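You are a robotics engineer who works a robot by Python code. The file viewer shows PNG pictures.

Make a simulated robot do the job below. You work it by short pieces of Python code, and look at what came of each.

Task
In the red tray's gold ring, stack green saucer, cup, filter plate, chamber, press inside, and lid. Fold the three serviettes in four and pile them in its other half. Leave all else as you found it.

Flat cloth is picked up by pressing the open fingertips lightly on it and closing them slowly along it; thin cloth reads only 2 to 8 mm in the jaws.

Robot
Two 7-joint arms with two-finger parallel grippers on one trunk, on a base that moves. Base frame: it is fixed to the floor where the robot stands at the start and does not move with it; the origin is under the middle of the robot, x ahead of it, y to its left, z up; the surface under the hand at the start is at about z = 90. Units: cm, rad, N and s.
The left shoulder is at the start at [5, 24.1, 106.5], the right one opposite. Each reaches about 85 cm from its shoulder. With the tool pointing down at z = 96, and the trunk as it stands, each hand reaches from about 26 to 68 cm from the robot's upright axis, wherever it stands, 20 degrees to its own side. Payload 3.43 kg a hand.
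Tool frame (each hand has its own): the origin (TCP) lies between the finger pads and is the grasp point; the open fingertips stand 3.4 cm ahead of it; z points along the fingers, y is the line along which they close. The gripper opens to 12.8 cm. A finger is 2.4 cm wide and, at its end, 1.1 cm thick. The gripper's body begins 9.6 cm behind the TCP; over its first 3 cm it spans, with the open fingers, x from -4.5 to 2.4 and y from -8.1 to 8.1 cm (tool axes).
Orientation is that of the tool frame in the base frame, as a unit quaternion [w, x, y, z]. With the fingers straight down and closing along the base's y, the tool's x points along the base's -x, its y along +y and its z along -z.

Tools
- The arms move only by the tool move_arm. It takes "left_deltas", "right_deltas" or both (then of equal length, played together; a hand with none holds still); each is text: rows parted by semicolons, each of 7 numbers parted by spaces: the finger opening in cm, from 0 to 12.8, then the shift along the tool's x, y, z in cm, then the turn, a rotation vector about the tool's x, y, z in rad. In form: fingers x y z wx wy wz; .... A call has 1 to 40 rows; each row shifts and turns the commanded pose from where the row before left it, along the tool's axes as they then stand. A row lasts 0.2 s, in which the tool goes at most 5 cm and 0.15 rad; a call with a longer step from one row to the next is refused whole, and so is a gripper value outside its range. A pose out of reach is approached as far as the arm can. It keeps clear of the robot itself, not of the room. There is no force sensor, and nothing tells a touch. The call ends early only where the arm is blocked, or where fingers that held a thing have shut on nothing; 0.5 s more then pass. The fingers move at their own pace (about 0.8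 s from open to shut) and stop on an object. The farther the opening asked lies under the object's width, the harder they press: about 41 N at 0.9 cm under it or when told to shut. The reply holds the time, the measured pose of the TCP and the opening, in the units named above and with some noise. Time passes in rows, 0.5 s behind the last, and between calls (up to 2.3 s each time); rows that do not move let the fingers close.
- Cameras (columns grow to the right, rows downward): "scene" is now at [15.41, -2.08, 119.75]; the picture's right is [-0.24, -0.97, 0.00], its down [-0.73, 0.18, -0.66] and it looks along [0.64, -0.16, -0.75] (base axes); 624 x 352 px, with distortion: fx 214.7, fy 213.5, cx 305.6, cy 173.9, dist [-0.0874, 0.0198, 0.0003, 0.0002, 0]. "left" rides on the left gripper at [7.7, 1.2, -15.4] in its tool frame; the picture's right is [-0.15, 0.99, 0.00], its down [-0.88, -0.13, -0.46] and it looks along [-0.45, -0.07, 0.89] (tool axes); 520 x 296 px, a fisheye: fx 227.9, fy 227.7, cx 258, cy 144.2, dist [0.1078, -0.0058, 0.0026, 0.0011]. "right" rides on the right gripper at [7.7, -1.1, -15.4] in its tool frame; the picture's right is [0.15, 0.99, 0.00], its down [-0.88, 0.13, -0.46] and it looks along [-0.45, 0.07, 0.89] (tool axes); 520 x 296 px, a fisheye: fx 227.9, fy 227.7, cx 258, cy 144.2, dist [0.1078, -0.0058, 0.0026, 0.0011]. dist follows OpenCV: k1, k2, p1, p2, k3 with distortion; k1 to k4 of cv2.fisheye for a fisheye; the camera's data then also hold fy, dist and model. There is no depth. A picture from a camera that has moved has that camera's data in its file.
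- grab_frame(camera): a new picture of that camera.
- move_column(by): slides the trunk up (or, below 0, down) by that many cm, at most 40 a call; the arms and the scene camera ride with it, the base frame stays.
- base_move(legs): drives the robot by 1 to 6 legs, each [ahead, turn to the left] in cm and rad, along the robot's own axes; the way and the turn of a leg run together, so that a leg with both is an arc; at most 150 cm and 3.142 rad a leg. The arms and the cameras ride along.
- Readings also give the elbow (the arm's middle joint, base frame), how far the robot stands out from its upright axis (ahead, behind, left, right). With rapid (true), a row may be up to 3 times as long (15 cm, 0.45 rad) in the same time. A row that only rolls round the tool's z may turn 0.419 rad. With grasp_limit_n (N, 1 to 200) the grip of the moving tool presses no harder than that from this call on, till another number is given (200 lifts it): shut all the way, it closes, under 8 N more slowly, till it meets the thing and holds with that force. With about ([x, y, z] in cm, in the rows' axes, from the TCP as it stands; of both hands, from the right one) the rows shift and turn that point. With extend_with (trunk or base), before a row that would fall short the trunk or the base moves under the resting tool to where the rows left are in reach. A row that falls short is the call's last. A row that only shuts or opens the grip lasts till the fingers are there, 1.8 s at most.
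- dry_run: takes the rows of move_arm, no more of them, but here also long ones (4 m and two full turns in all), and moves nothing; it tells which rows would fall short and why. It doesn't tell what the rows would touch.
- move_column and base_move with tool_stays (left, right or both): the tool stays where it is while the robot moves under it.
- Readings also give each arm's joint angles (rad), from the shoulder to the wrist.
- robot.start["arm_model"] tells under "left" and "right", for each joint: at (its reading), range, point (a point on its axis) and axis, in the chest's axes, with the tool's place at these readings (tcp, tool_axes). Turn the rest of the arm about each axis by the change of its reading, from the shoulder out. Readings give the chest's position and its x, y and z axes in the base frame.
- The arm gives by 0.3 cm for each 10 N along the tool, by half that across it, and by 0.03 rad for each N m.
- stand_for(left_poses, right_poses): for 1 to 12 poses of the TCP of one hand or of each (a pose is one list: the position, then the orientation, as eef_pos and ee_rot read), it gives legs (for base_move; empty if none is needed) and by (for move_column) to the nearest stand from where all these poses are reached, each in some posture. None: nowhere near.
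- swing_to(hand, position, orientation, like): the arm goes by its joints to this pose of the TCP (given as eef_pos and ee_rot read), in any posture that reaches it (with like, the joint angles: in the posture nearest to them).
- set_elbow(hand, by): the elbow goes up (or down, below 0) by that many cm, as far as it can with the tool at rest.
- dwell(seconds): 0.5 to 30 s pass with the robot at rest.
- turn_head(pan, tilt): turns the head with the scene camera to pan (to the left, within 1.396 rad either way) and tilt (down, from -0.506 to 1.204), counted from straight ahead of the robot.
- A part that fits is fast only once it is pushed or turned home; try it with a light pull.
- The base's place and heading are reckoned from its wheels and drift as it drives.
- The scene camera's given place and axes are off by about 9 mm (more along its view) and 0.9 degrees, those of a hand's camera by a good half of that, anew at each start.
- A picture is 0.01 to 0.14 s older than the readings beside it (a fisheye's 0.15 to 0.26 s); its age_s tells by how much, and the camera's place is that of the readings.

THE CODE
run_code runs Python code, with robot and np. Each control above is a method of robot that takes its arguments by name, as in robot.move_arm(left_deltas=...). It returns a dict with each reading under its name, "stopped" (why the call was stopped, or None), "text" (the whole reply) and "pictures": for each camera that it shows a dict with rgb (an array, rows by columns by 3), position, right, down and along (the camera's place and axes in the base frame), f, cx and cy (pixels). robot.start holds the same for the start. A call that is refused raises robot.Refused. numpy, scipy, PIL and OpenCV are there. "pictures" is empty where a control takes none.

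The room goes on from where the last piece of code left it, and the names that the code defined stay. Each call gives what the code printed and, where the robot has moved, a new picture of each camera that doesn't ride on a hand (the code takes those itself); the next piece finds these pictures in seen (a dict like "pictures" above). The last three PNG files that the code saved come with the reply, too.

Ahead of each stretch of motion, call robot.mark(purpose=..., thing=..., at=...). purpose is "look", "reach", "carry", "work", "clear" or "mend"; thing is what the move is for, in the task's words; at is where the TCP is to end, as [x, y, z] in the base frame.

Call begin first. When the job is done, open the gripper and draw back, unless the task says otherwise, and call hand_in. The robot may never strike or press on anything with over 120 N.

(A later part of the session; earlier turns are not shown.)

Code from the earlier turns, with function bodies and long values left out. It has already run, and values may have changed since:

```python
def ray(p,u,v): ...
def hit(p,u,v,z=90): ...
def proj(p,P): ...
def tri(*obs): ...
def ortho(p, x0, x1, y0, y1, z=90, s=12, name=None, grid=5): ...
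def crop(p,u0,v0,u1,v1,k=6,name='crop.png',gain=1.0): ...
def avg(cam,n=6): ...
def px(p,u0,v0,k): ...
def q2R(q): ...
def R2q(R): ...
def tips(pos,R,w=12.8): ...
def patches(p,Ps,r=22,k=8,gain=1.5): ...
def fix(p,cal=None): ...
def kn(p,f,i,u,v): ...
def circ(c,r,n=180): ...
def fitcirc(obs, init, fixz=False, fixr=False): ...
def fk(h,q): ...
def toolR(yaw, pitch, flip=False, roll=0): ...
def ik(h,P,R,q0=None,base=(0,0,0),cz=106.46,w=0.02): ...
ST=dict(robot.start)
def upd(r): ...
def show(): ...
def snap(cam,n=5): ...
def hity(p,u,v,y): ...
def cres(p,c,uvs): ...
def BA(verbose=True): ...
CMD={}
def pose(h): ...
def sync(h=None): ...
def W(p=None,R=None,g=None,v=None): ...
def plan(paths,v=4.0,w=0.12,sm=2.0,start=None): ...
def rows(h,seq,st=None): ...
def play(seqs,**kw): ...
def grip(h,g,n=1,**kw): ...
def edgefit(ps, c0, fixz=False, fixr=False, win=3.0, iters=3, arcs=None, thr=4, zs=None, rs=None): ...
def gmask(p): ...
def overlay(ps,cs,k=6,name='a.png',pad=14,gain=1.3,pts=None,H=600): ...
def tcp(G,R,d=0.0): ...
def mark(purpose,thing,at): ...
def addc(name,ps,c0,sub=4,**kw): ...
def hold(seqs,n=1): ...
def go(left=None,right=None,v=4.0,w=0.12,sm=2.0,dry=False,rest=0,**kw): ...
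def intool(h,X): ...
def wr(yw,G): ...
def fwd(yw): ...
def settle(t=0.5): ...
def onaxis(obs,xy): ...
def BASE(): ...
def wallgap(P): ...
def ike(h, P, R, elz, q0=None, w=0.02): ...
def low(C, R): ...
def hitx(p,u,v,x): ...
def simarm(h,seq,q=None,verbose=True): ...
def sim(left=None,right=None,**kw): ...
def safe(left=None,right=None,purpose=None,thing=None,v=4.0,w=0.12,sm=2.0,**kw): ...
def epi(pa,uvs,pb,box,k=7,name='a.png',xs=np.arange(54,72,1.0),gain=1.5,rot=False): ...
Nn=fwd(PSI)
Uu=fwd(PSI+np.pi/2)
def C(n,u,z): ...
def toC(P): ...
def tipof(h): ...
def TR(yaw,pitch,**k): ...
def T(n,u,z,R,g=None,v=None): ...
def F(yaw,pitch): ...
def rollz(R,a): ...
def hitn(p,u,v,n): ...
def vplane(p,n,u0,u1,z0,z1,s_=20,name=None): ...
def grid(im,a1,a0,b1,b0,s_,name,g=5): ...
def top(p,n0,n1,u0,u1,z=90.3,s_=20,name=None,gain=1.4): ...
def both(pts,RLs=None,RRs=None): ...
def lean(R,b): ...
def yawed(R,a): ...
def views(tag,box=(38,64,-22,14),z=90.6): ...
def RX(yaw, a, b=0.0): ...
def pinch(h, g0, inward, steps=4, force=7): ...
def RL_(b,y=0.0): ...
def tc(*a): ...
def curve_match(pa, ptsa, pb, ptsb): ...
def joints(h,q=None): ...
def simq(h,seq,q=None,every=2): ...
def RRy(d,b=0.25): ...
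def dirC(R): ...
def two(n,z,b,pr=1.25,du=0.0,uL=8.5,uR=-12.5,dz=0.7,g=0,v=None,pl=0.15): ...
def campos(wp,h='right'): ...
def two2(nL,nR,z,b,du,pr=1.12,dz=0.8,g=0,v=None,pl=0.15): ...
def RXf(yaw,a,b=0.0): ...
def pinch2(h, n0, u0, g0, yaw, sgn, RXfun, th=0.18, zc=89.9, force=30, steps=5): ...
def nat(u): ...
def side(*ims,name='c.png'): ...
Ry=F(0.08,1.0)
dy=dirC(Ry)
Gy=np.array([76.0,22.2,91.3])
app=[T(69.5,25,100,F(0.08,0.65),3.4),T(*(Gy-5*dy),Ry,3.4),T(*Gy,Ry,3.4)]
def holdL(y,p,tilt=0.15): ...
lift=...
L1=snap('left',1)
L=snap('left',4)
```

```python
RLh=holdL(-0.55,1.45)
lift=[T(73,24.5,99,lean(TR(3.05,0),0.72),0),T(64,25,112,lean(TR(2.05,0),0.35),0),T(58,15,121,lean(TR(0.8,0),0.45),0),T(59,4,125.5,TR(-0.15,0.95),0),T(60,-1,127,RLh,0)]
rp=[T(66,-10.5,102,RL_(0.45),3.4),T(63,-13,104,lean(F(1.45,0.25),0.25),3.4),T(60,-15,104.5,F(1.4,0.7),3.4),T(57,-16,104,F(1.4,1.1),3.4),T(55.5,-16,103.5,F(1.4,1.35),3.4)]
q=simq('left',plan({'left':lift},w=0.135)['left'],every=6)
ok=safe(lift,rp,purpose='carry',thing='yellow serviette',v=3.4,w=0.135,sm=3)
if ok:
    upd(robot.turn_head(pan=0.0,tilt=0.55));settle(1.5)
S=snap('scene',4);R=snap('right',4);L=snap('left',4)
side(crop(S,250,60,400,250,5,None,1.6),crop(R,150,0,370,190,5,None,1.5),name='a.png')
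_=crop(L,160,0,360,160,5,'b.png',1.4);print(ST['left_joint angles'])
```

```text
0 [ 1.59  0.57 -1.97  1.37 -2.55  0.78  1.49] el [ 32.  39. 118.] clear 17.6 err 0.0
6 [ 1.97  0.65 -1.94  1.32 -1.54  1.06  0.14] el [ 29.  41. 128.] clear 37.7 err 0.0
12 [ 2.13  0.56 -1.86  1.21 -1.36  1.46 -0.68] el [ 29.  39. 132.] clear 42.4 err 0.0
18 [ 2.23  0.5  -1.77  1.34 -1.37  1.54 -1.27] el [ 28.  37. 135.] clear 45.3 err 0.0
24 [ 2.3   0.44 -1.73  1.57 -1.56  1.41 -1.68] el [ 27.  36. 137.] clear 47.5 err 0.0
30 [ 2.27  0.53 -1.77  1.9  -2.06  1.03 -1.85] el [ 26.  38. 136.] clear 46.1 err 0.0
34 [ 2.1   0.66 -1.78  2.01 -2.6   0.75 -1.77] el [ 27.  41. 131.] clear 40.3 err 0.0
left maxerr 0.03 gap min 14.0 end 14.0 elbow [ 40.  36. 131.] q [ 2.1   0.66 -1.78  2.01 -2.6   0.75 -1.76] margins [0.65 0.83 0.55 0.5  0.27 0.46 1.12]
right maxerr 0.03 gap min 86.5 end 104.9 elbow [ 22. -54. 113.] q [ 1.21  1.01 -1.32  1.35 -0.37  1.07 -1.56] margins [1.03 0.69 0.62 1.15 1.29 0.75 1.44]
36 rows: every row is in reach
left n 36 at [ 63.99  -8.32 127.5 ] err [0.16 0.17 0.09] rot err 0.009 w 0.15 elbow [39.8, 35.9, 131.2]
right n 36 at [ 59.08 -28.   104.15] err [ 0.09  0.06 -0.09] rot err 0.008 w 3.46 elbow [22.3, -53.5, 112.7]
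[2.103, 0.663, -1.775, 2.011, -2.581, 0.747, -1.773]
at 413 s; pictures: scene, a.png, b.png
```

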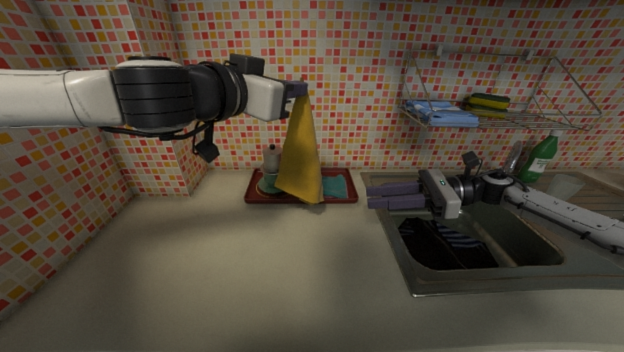

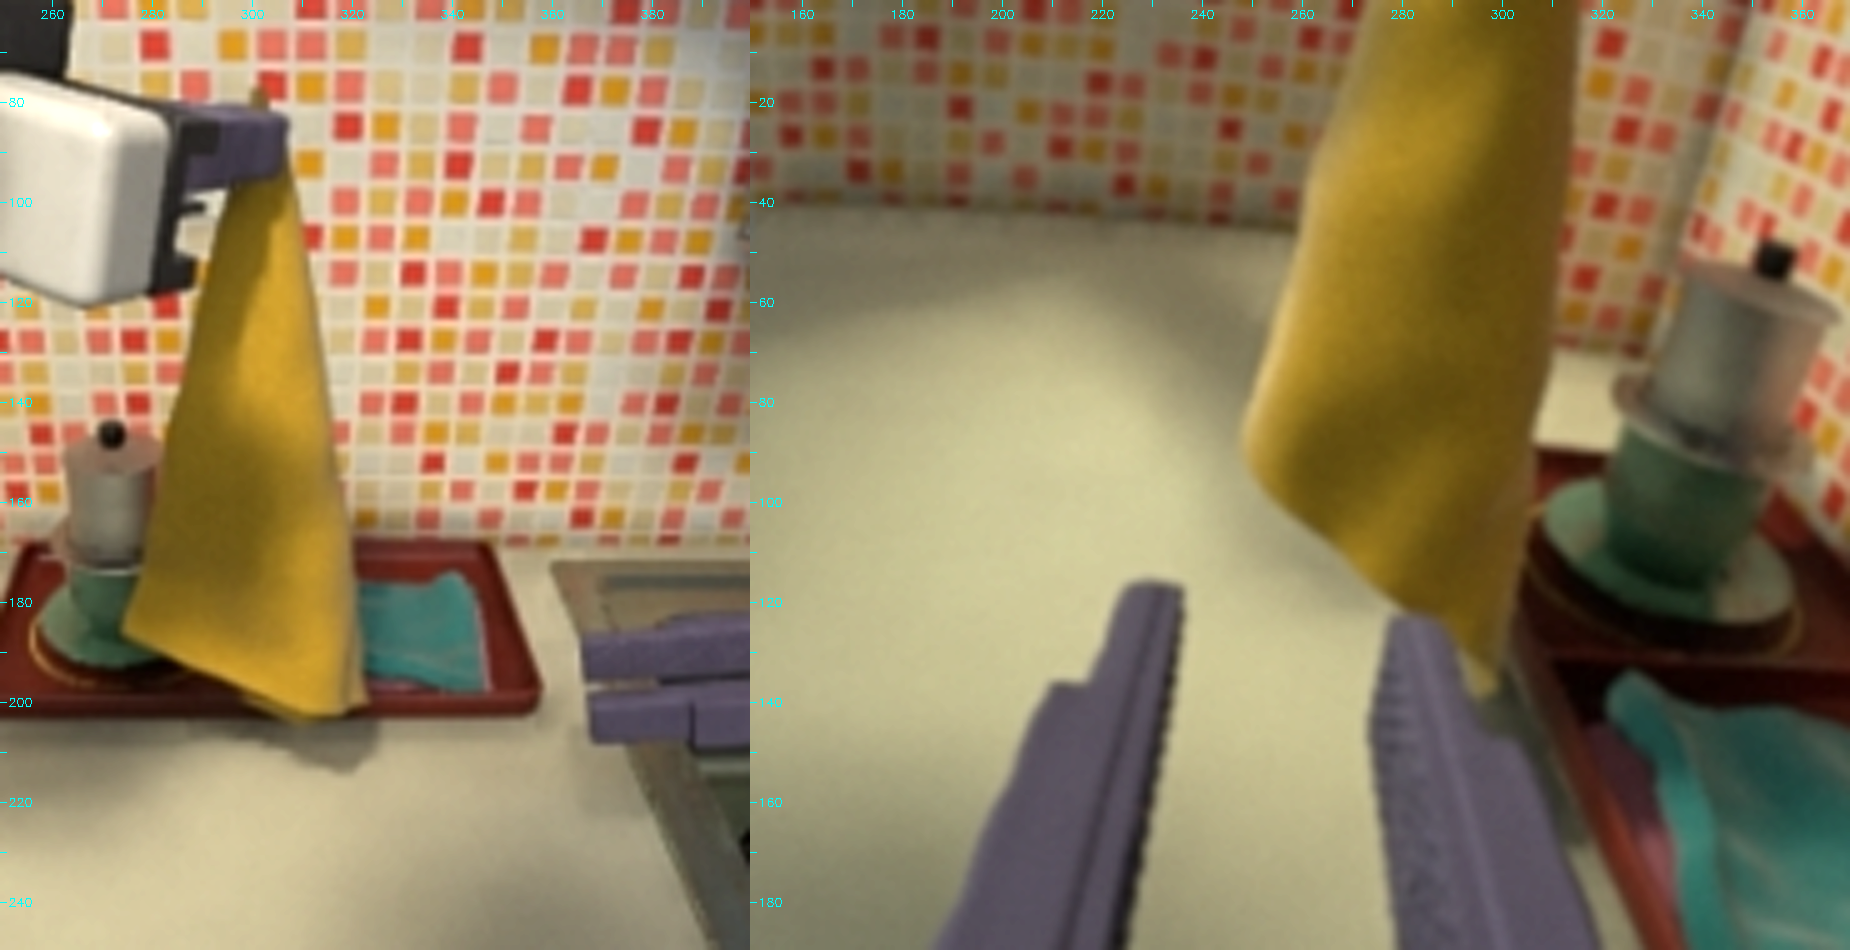

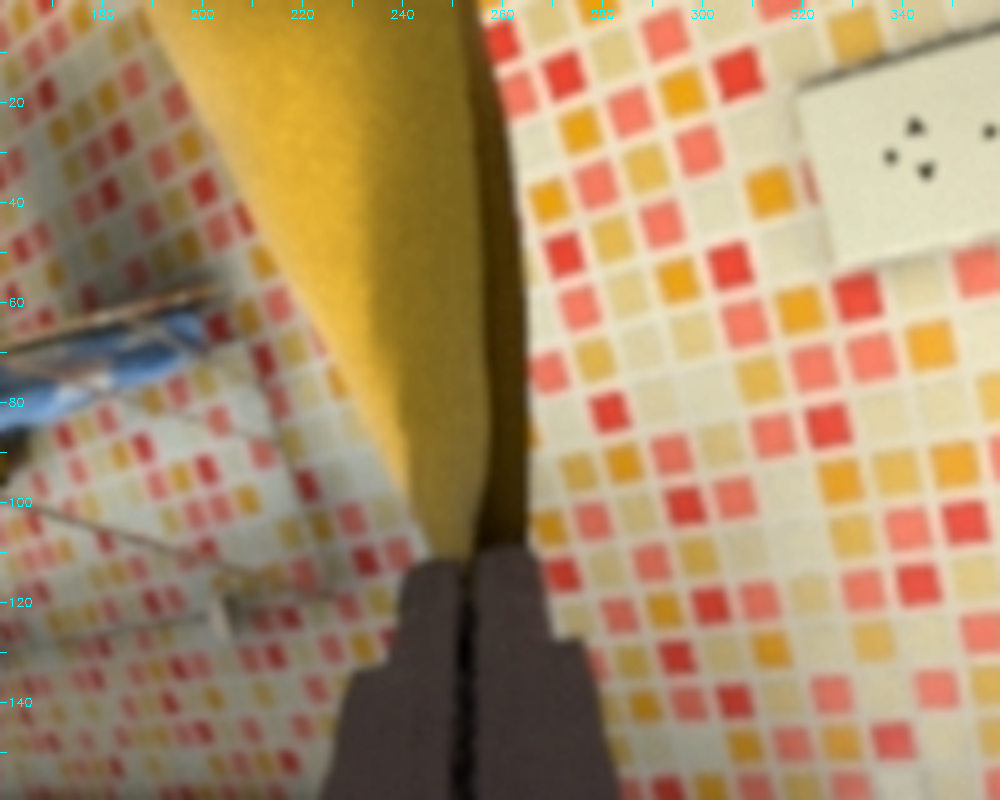

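```python
S=snap('scene',10);R=snap('right',8);L=snap('left',4)
side(crop(S,260,120,340,215,10,None,1.5),crop(R,235,40,325,150,9,None,1.5),name='a.png')
print(toC(R['position']).round(1))
for z in (101,102,103,104,105): P=hit(S,274,186,z);print(z,toC(P).round(1),proj(R,[P]).round(0),round(np.linalg.norm(P-tipof('left')),1))
print('bottom');curve_match(S,[(280,188.5),(290,192.5),(300,197.5),(308,202),(318,202)],R,[(275,75),(260,82),(248,89),(252,98),(265,109),(280,121)])
```

```text
[ 51.6 -31.6 115.5]
101 [ 63.6   6.8 101. ] [[280.  67.]] 27.4
102 [ 62.2   6.6 102. ] [[274.  62.]] 26.3
103 [ 60.8   6.4 103. ] [[268.  56.]] 25.2
104 [ 59.4   6.1 104. ] [[261.  50.]] 24.2
105 [ 58.    5.9 105. ] [[254.  44.]] 23.2
bottom
(280, 188.5) [ 62.6   5.1 100.5] 0.37 [275.  75.]
(290, 192.5) [ 60.9   2.4 100.8] 0.01 [270.  77.]
(300, 197.5) [ 58.7  -0.2 101. ] 0.01 [260.  82.]
(308, 202) [ 57.   -2.2 100.9] 0.02 [250.  88.]
(318, 202) [ 56.8  -4.6 101. ] 0.0 [251.  95.]
at 413 s; pictures: a.png
```

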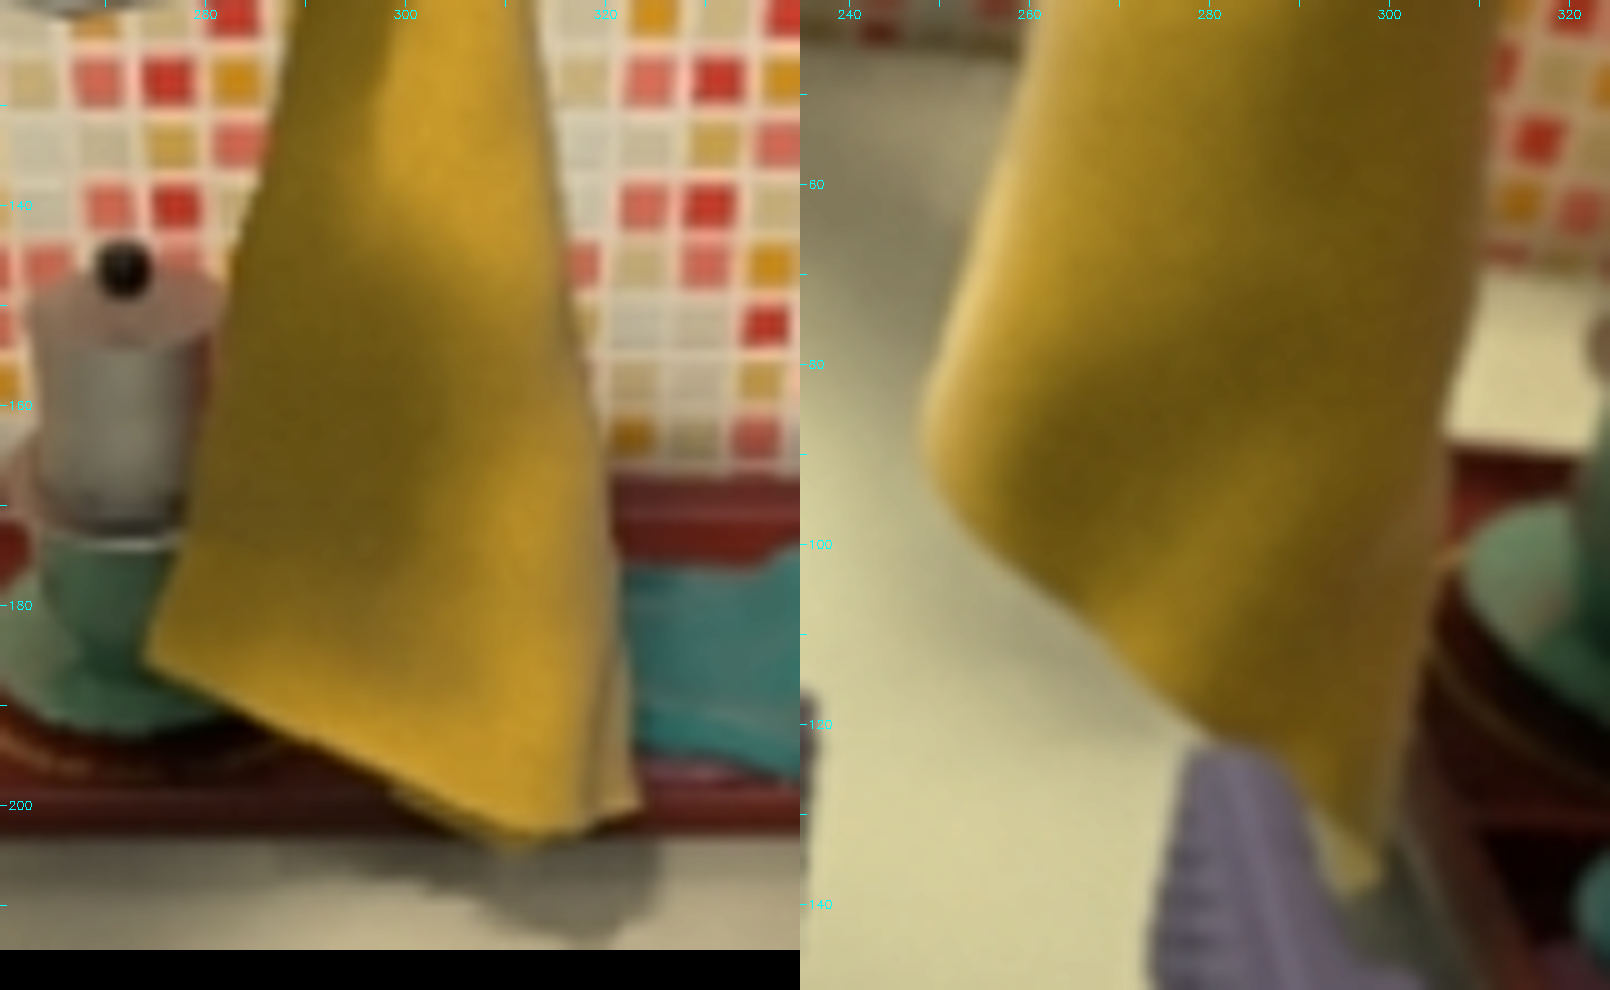

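```python
S,L,R=snap('scene',6),snap('left',4),snap('right',4)
crop(S,0,0,624,352,3,'a.png',1.3)
side(crop(L,0,0,520,296,2,None,1.3),crop(R,0,0,520,296,2,None,1.3),name='b.png')
crop(S,230,30,380,260,5,'c.png',1.3)
for h in ('left','right'): print(h,toC(tipof(h)).round(1),dirC(CMD[h][1]),np.round(ST[h+'_joint angles'],2))
```

```text
left [ 60.1  -0.8 127.1] [ 0.84631217 -0.5188784  -0.12050277] [ 2.1   0.66 -1.78  2.01 -2.58  0.75 -1.77]
right [ 55.6 -15.9 103.4] [ 0.16584091  0.96152632 -0.21900669] [ 1.22  1.01 -1.33  1.35 -0.37  1.06 -1.56]
at 413 s; pictures: a.png, b.png, c.png
```

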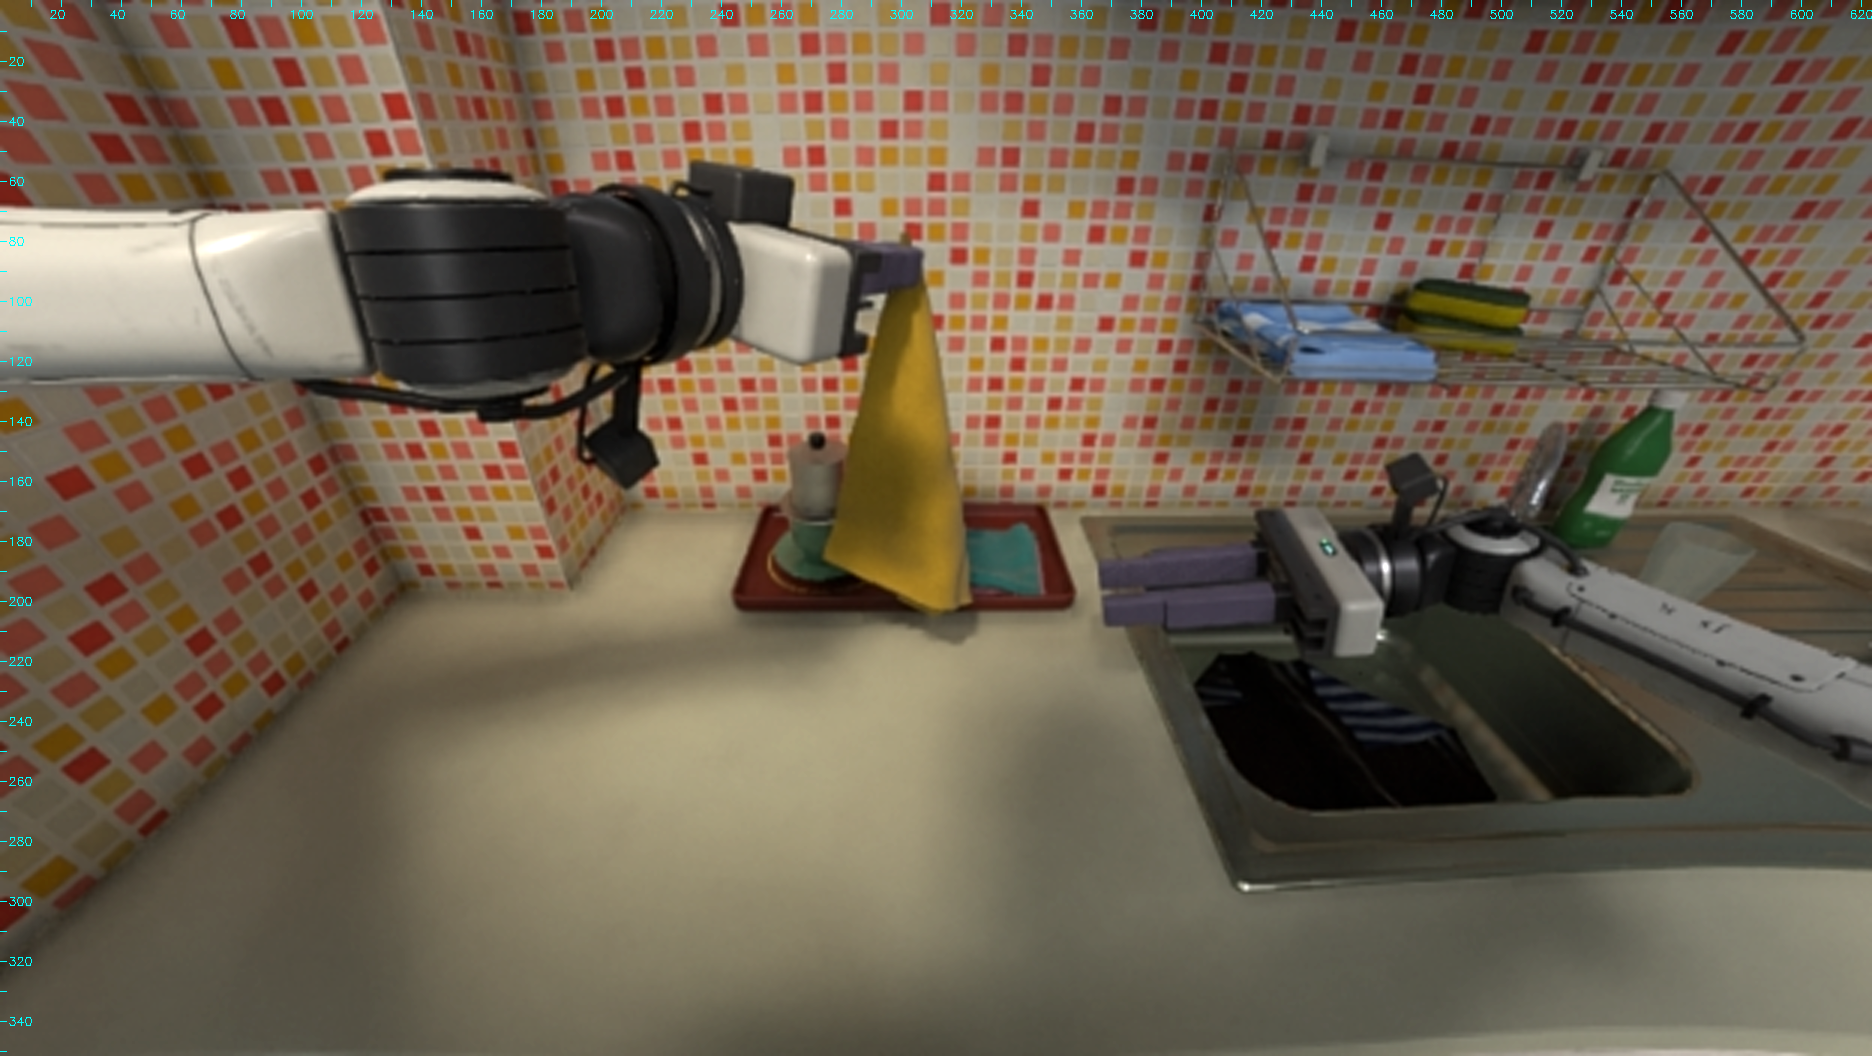

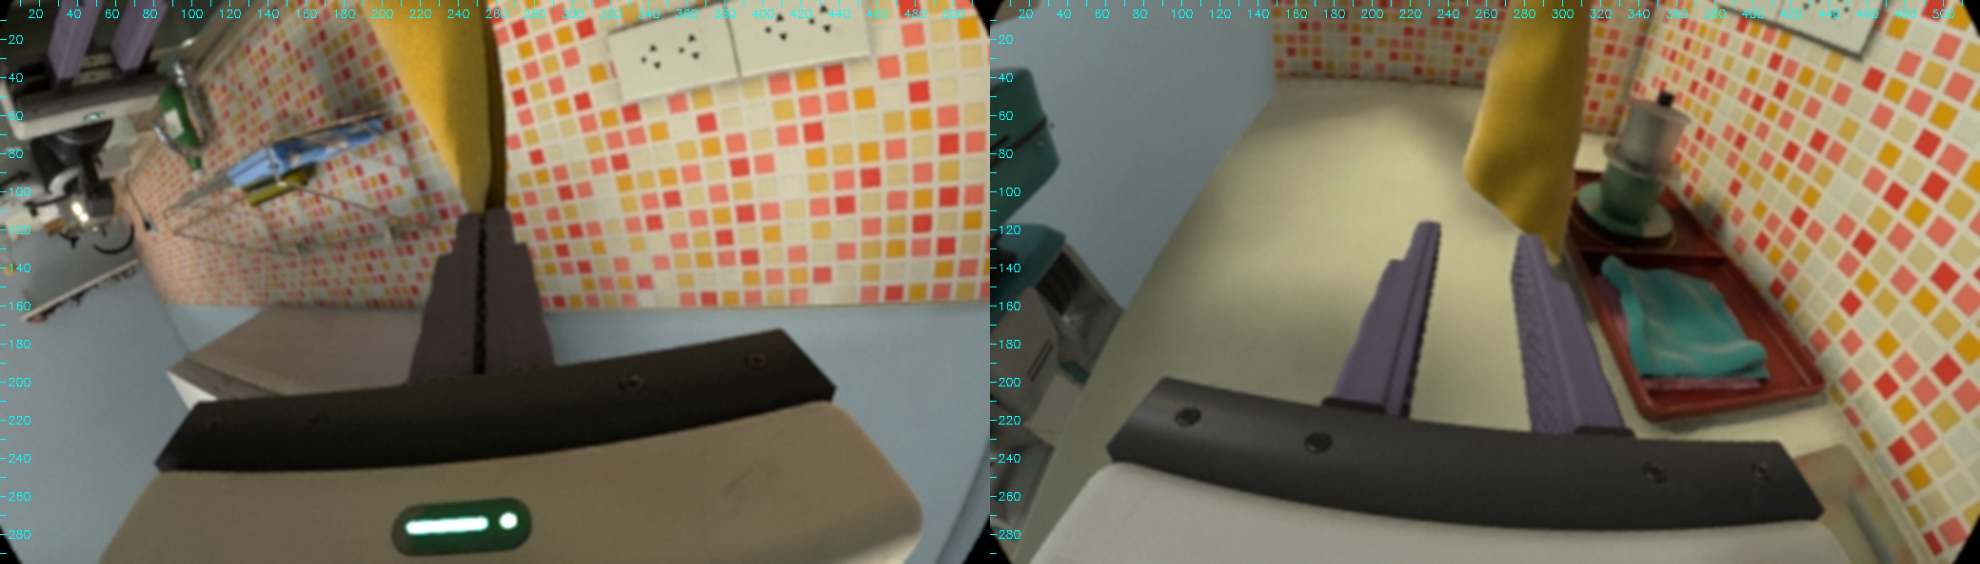

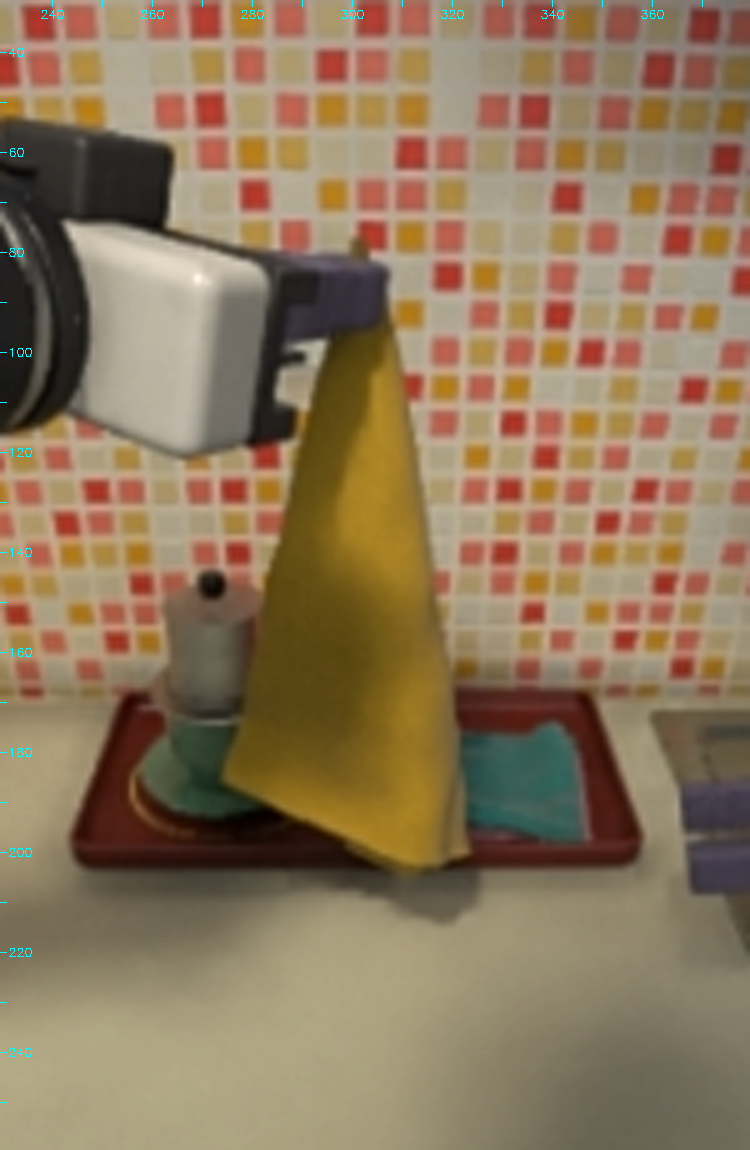

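```python
print(joints('left').round(1) if not isinstance(joints('left'),list) else np.round(joints('left'),1))
pa=[T(57,1,127,TR(0.0,0.95)),T(53,3,126.5,TR(0.8,0.42)),T(51,4,126,TR(1.66,0.05)),T(50,4,126,TR(2.7,-0.05)),T(50,4,126,TR(3.9,-0.08))]
q=simq('left',plan({'left':pa},4.0,0.14,2.0)['left'],every=3)
print(sim(pa,None,v=4.0,w=0.14,sm=2.0))
r=go(pa,None,4.0,0.14,2.0,dry=True)
```

```text
[[  5.   17.7 118.6]
 [  5.   24.1 118.6]
 [ 11.3  29.8 122.3]
 [ 27.3  41.7 131.2]
 [ 31.7  32.9 131.6]
 [ 37.3  13.3 130.5]
 [ 41.9  10.5 129.8]]
0 [ 2.12  0.64 -1.77  2.01 -2.55  0.79 -1.76] el [ 27.  41. 132.] clear 40.8 err 0.0
3 [ 2.28  0.45 -1.74  1.9  -2.11  1.12 -1.74] el [ 27.  36. 137.] clear 46.8 err 0.0
6 [ 2.35  0.24 -1.7   1.61 -1.73  1.43 -1.73] el [ 27.  29. 140.] clear 50.0 err 0.0
9 [ 2.36  0.05 -1.69  1.25 -1.51  1.68 -1.64] el [ 27.  24. 140.] clear 50.4 err 0.0
12 [ 2.32 -0.15 -1.71  0.78 -1.37  1.92 -1.6 ] el [ 27.  18. 139.] clear 49.0 err 0.0
15 [ 2.39 -0.36 -2.45  0.36 -0.6   1.96 -1.56] el [ 26.  12. 138.] clear 48.5 err 0.0
18 [ 2.4  -0.27 -2.45  0.42 -0.46  1.96 -1.17] el [ 26.  15. 139.] clear 49.3 err 0.7
21 [ 2.39 -0.22 -2.45  0.44 -0.38  1.96 -0.78] el [ 27.  16. 140.] clear 49.6 err 0.5
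24 [ 2.43 -0.2  -2.5   0.5  -0.3   1.93 -0.37] el [ 26.  17. 140.] clear 50.5 err 0.0
27 [ 2.51 -0.16 -2.52  0.65 -0.26  1.83  0.05] el [ 24.  18. 142.] clear 52.3 err 0.0
30 [ 2.52 -0.17 -2.52  0.67 -0.27  1.81  0.46] el [ 24.  18. 142.] clear 52.7 err 0.0
33 [ 2.52 -0.18 -2.53  0.65 -0.29  1.83  0.87] el [ 24.  17. 142.] clear 52.5 err 0.0
36 [ 2.5  -0.21 -2.53  0.61 -0.3   1.86  1.24] el [ 24.  17. 142.] clear 52.0 err 0.0
37 [ 2.5  -0.21 -2.53  0.61 -0.3   1.87  1.28] el [ 24.  17. 142.] clear 51.9 err 0.0
left maxerr 2.88 gap min 14.4 end 38.9 elbow [ 33.  12. 142.] q [ 2.5  -0.21 -2.53  0.61 -0.3   1.87  1.28] margins [0.44 0.05 0.04 0.31 0.31 0.04 1.24]
False
38 rows: left hand would fall short: row 15, 16, 17, 18, 19, 20, 21 (row 15: the arm would meet the robot's body; short by 0.2 cm and 0.105 rad; another posture of the arm reaches the last pose; with extend_with the robot looks for a place from which the rows are in reach)
at 413 s; pictures: scene
```

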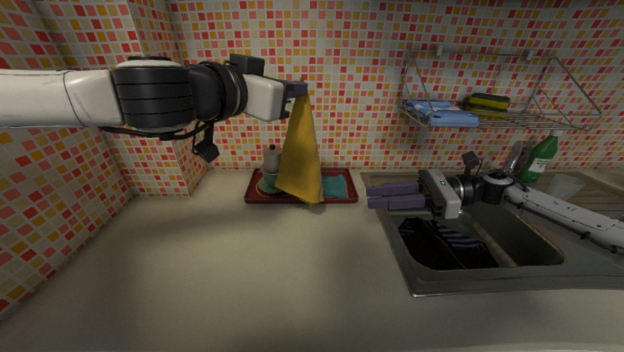

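```python
for dz in (9,12):
    print('dz',dz)
    pa=[T(60,-0.8,127-dz,CMD['left'][1]),T(57,1,127-dz,TR(0.0,0.95)),T(53,2,126.5-dz,lean(TR(0.8,0.36),0.08)),T(51,3,126-dz,lean(TR(1.66,0.05),0.15)),T(50,3,126-dz,lean(TR(2.7,0),0.12)),T(50,3,126-dz,lean(TR(3.9,0),0.08))]
    q=simq('left',plan({'left':pa},4.0,0.14,2.0)['left'],every=4)
    print(sim(pa,None,v=4.0,w=0.14,sm=2.0))
    r=go(pa,None,4.0,0.14,2.0,dry=True)
print(robot.stand_for(left_poses=[list(C(50,3,160))+[0,0,1,0]]))
```

```text
dz 9
0 [ 2.07  0.66 -1.77  2.03 -2.64  0.76 -1.75] el [ 28.  42. 130.] clear 39.2 err 0.0
4 [ 1.74  0.58 -1.53  2.09 -2.65  1.16 -1.82] el [ 32.  39. 123.] clear 33.2 err 0.0
8 [ 1.89  0.28 -1.42  1.83 -2.18  1.66 -1.68] el [ 34.  31. 128.] clear 38.2 err 0.0
12 [ 1.92  0.07 -1.33  1.43 -1.94  1.94 -1.45] el [ 34.  24. 130.] clear 39.6 err 0.0
16 [ 2.05 -0.02 -1.48  1.07 -1.56  1.95 -1.15] el [ 32.  21. 133.] clear 43.1 err 0.0
20 [ 2.02  0.06 -1.41  1.08 -1.46  1.95 -0.65] el [ 33.  24. 132.] clear 42.3 err 0.0
24 [ 2.01  0.12 -1.39  1.12 -1.4   1.92 -0.1 ] el [ 33.  26. 132.] clear 42.0 err 0.0
28 [ 2.01  0.14 -1.4   1.15 -1.36  1.9   0.46] el [ 33.  27. 132.] clear 42.1 err 0.0
32 [ 2.03  0.15 -1.43  1.14 -1.33  1.89  1.  ] el [ 33.  27. 133.] clear 42.5 err 0.0
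36 [ 2.05  0.14 -1.46  1.11 -1.29  1.88  1.52] el [ 32.  26. 133.] clear 42.9 err 0.0
39 [ 2.06  0.14 -1.48  1.1  -1.27  1.87  1.79] el [ 32.  26. 133.] clear 43.2 err 0.0
left maxerr 0.01 gap min 13.3 end 29.0 elbow [ 43.  20. 133.] q [ 2.06  0.14 -1.48  1.1  -1.27  1.87  1.79] margins [0.9  0.38 0.79 0.41 0.06 0.05 1.12]
True
40 rows: every row is in reach
dz 12
0 [ 2.07  0.66 -1.77  2.03 -2.64  0.76 -1.75] el [ 28.  42. 130.] clear 39.1 err 0.0
4 [ 1.57  0.63 -1.48  2.11 -2.79  1.05 -1.9 ] el [ 31.  41. 119.] clear 28.8 err 0.6
8 [ 1.72  0.32 -1.37  1.92 -2.37  1.67 -1.73] el [ 35.  32. 123.] clear 33.3 err 0.0
12 [ 1.82  0.1  -1.32  1.55 -2.05  1.93 -1.45] el [ 35.  25. 127.] clear 36.8 err 0.0
16 [ 1.95 -0.   -1.41  1.17 -1.67  1.97 -1.15] el [ 34.  22. 130.] clear 40.4 err 0.0
20 [ 1.93  0.07 -1.36  1.16 -1.56  1.96 -0.64] el [ 34.  24. 130.] clear 39.7 err 0.0
24 [ 1.9   0.14 -1.31  1.21 -1.5   1.94 -0.09] el [ 34.  26. 129.] clear 39.0 err 0.0
28 [ 1.9   0.16 -1.31  1.24 -1.47  1.92  0.48] el [ 34.  27. 129.] clear 38.9 err 0.0
32 [ 1.9   0.17 -1.32  1.23 -1.45  1.92  1.04] el [ 34.  27. 129.] clear 39.1 err 0.0
36 [ 1.91  0.16 -1.34  1.2  -1.43  1.91  1.58] el [ 34.  27. 129.] clear 39.4 err 0.0
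39 [ 1.92  0.16 -1.35  1.19 -1.41  1.91  1.85] el [ 34.  27. 130.] clear 39.5 err 0.0
left maxerr 3.88 gap min 13.7 end 28.4 elbow [ 44.  21. 130.] q [ 1.92  0.16 -1.35  1.19 -1.41  1.91  1.85] margins [0.9  0.4  0.79 0.41 0.08 0.04 0.65]
False
40 rows: every row is in reach
{'stopped': None, 'text': 'legs: None\nby: None', 'legs': None, 'by': None, 'pictures': {}}
at 413 s; pictures: scene
```

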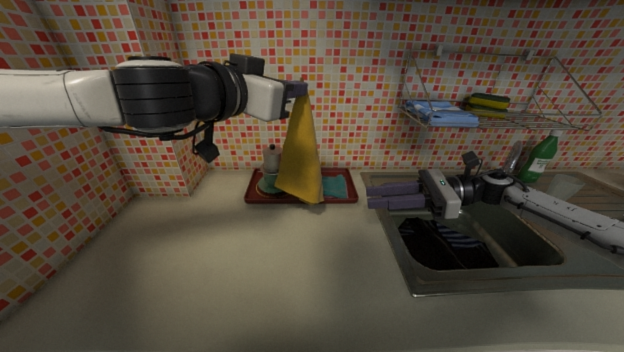

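```python
for px in [(133,165),(222,165),(88,195),(110,205),(215,197),(300,162),(500,160)]:
    print(px,[hitn(L,*px,n).round(0) for n in (60,93)])
crop(L,60,130,330,230,6,'a.png',1.5)
```

```text
(133, 165) [array([ 60., -33., 132.]), array([  93., -125.,  153.])]
(222, 165) [array([ 60.,  -7., 132.]), array([ 93., -47., 151.])]
(88, 195) [array([  60., -112.,  151.]), array([  93., -368.,  210.])]
(110, 205) [array([ 60., -75., 150.]), array([  93., -254.,  207.])]
(215, 197) [array([ 60., -11., 137.]), array([ 93., -59., 167.])]
(300, 162) [array([ 60.,   3., 131.]), array([ 93., -16., 150.])]
(500, 160) [array([ 60.,  18., 132.]), array([ 93.,  31., 151.])]
at 413 s; pictures: a.png
```

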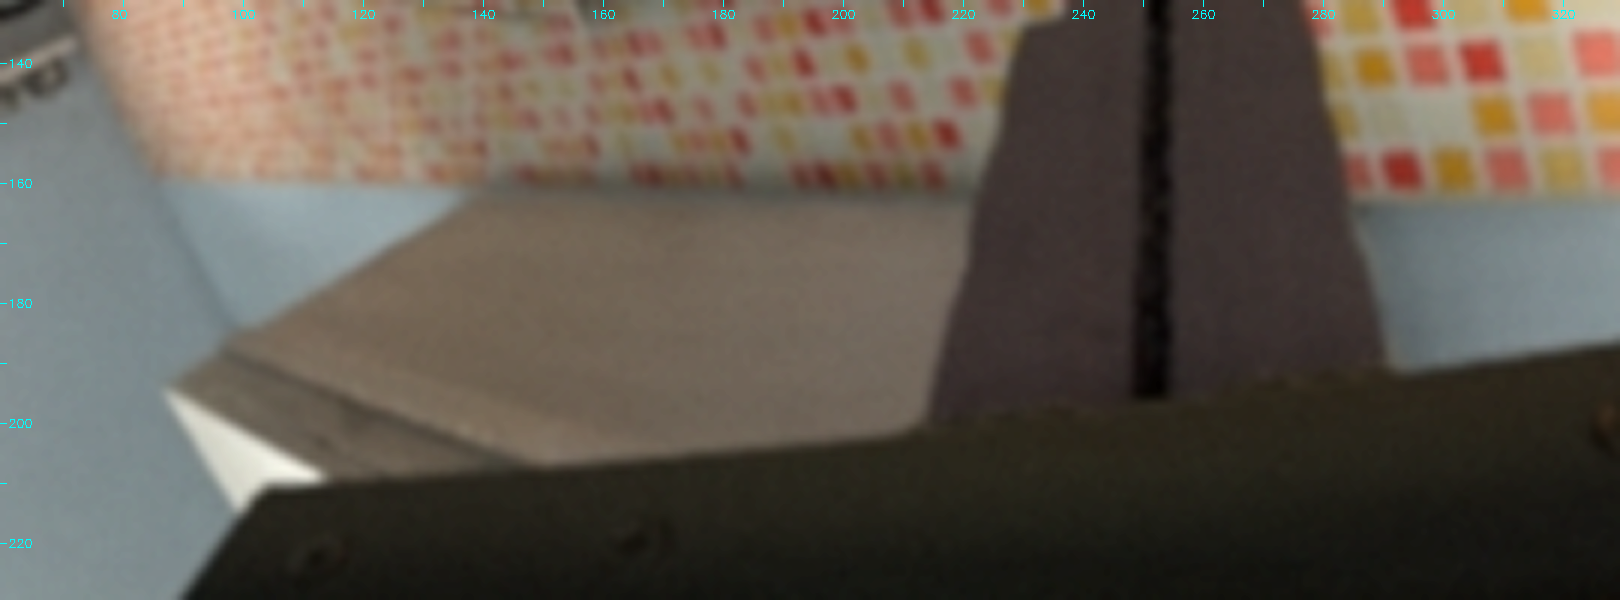

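```python
mark('carry','yellow serviette',C(50,3,129.4))
r=upd(robot.move_column(by=9,tool_stays='both'));print(r['text'][:300]);print(ST['chest position'])
for h in ('left','right'): print(h,toC(tipof(h)).round(1),(np.array(ST[h+'_eef_pos'])-CMD[h][0]).round(2) if h+'_eef_pos' in ST else [k for k in ST],np.round(ST[h+'_joint angles'],2))
pa=[T(57,1,127,TR(0.0,0.95)),T(53,2,126.5,lean(TR(0.8,0.36),0.08)),T(51,3,126,lean(TR(1.66,0.05),0.15)),T(50,3,126,lean(TR(2.7,0),0.12)),T(50,3,126,lean(TR(3.7,0),0.08))]
print(sim(pa,None,v=4.0,w=0.13,sm=2.0));r=go(pa,None,4.0,0.13,2.0,dry=True)
```

```text
time: 414.1
left_eef_pos: [63.97, -8.33, 127.45]
left_ee_rot: [0.637, 0.301, 0.687, -0.177]
left_width: 0.15
left_joint angles: [1.983, 0.674, -1.778, 2.061, -2.751, 0.785, -1.702]
left_elbow: [41.0, 36.1, 132.8]
right_eef_pos: [59.07, -28.07, 104.12]
right_ee_rot: [-0.368, 0.631, 0.461, 0.504]
righ
[7.13, -1.62, 122.94]
left [ 60.1  -0.8 127. ] [0.14 0.16 0.04] [ 1.98  0.67 -1.78  2.06 -2.75  0.78 -1.7 ]
right [ 55.6 -16.  103.4] [ 0.08 -0.01 -0.12] [ 1.14  0.97 -1.33  1.29 -0.35  1.07 -1.66]
left maxerr 0.01 gap min 14.1 end 31.3 elbow [ 39.  18. 142.] q [ 2.25  0.07 -1.72  0.93 -1.02  1.84  1.45] margins [0.71 0.32 0.79 0.45 0.14 0.07 1.31]
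True
39 rows: every row is in reach
at 414 s; pictures: scene
```

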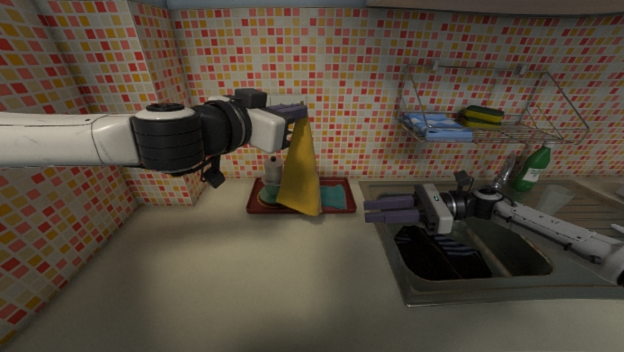

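```python
print(safe(pa,None,'carry','yellow serviette',v=4.0,w=0.13,sm=2.0,rest=3))
print(ST['chest position'],ST['left_width'],np.round(ST['left_joint angles'],2))
S,L,R=snap('scene',6),snap('left',4),snap('right',4)
crop(S,220,60,420,300,5,'a.png',1.3)
side(crop(L,0,0,520,296,2,None,1.3),crop(R,0,0,520,296,2,None,1.3),name='b.png')
```

```text
left maxerr 0.01 gap min 14.1 end 31.3 elbow [ 39.  18. 142.] q [ 2.25  0.07 -1.72  0.93 -1.02  1.84  1.45] margins [0.71 0.32 0.79 0.45 0.14 0.07 1.31]
39 rows: every row is in reach
left n 42 at [ 56.96  -5.16 129.52] err [0.16 0.13 0.13] rot err 0.010 w 0.15 elbow [37.8, 18.1, 144.1]
left n 42 at [ 56.96  -5.14 129.54] err [0.16 0.15 0.15] rot err 0.011 w 0.15 elbow [37.8, 18.1, 144.1]
True
[7.12, -1.62, 122.98] 0.15 [ 2.34  0.05 -1.92  0.92 -0.84  1.77  1.38]
at 425 s; pictures: scene, a.png, b.png
```

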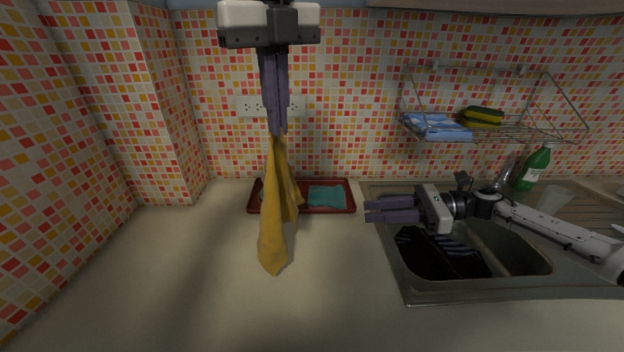

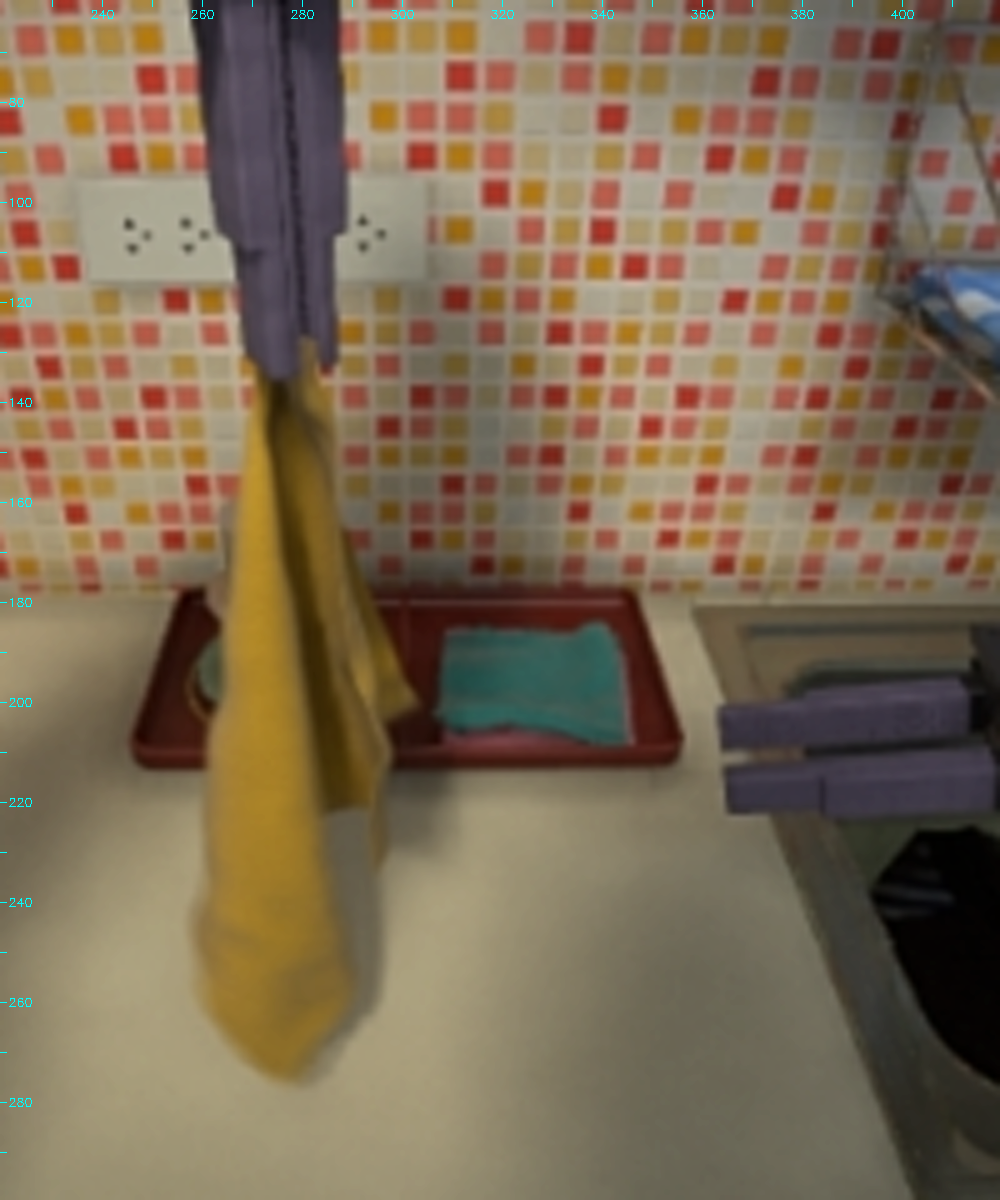

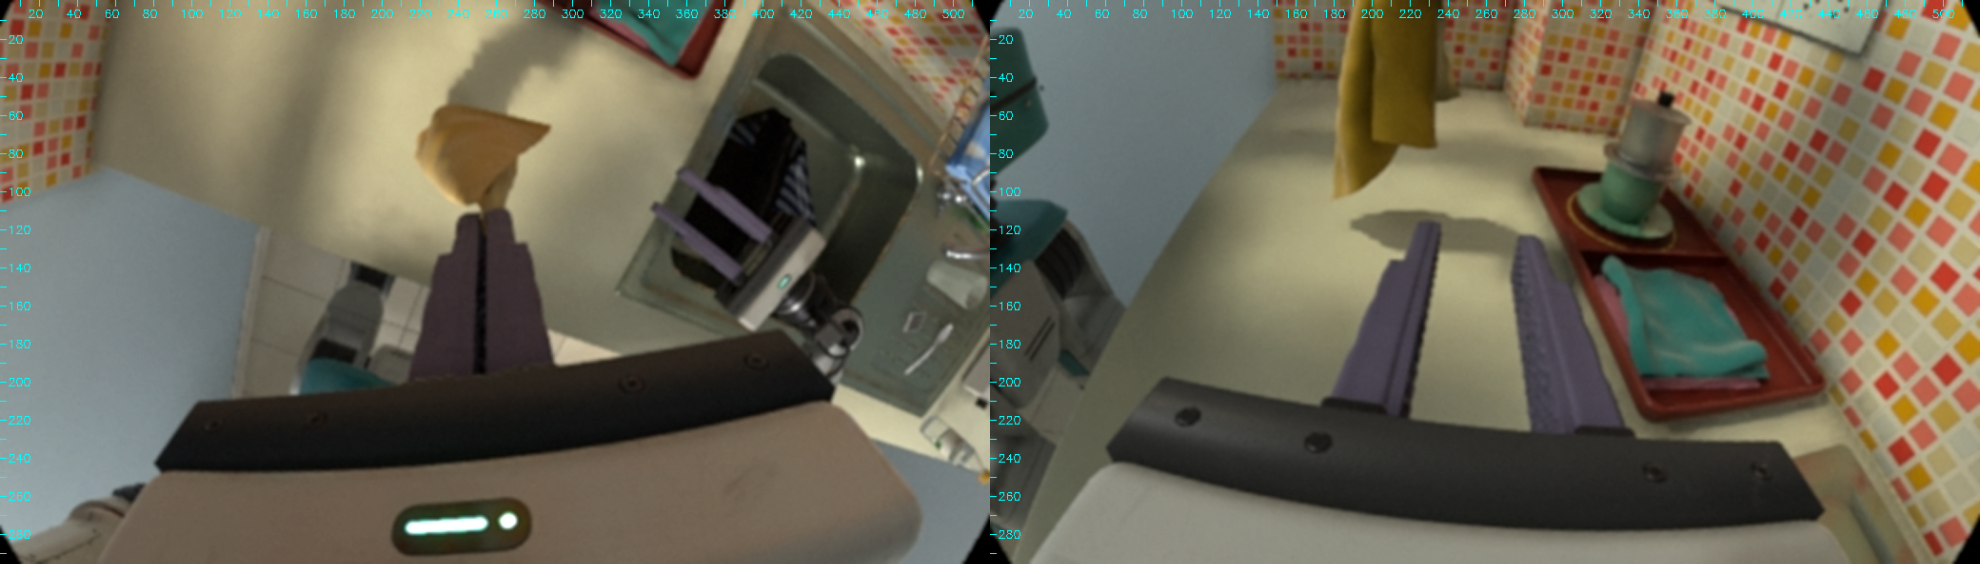

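```python
S,L,R=snap('scene',6),snap('left',4),snap('right',4)
crop(S,240,110,330,290,7,'a.png',1.4)
side(crop(L,190,20,320,130,7,None,1.3),crop(R,150,0,280,120,7,None,1.6),name='b.png')
```

```text
at 425 s; pictures: a.png, b.png
```

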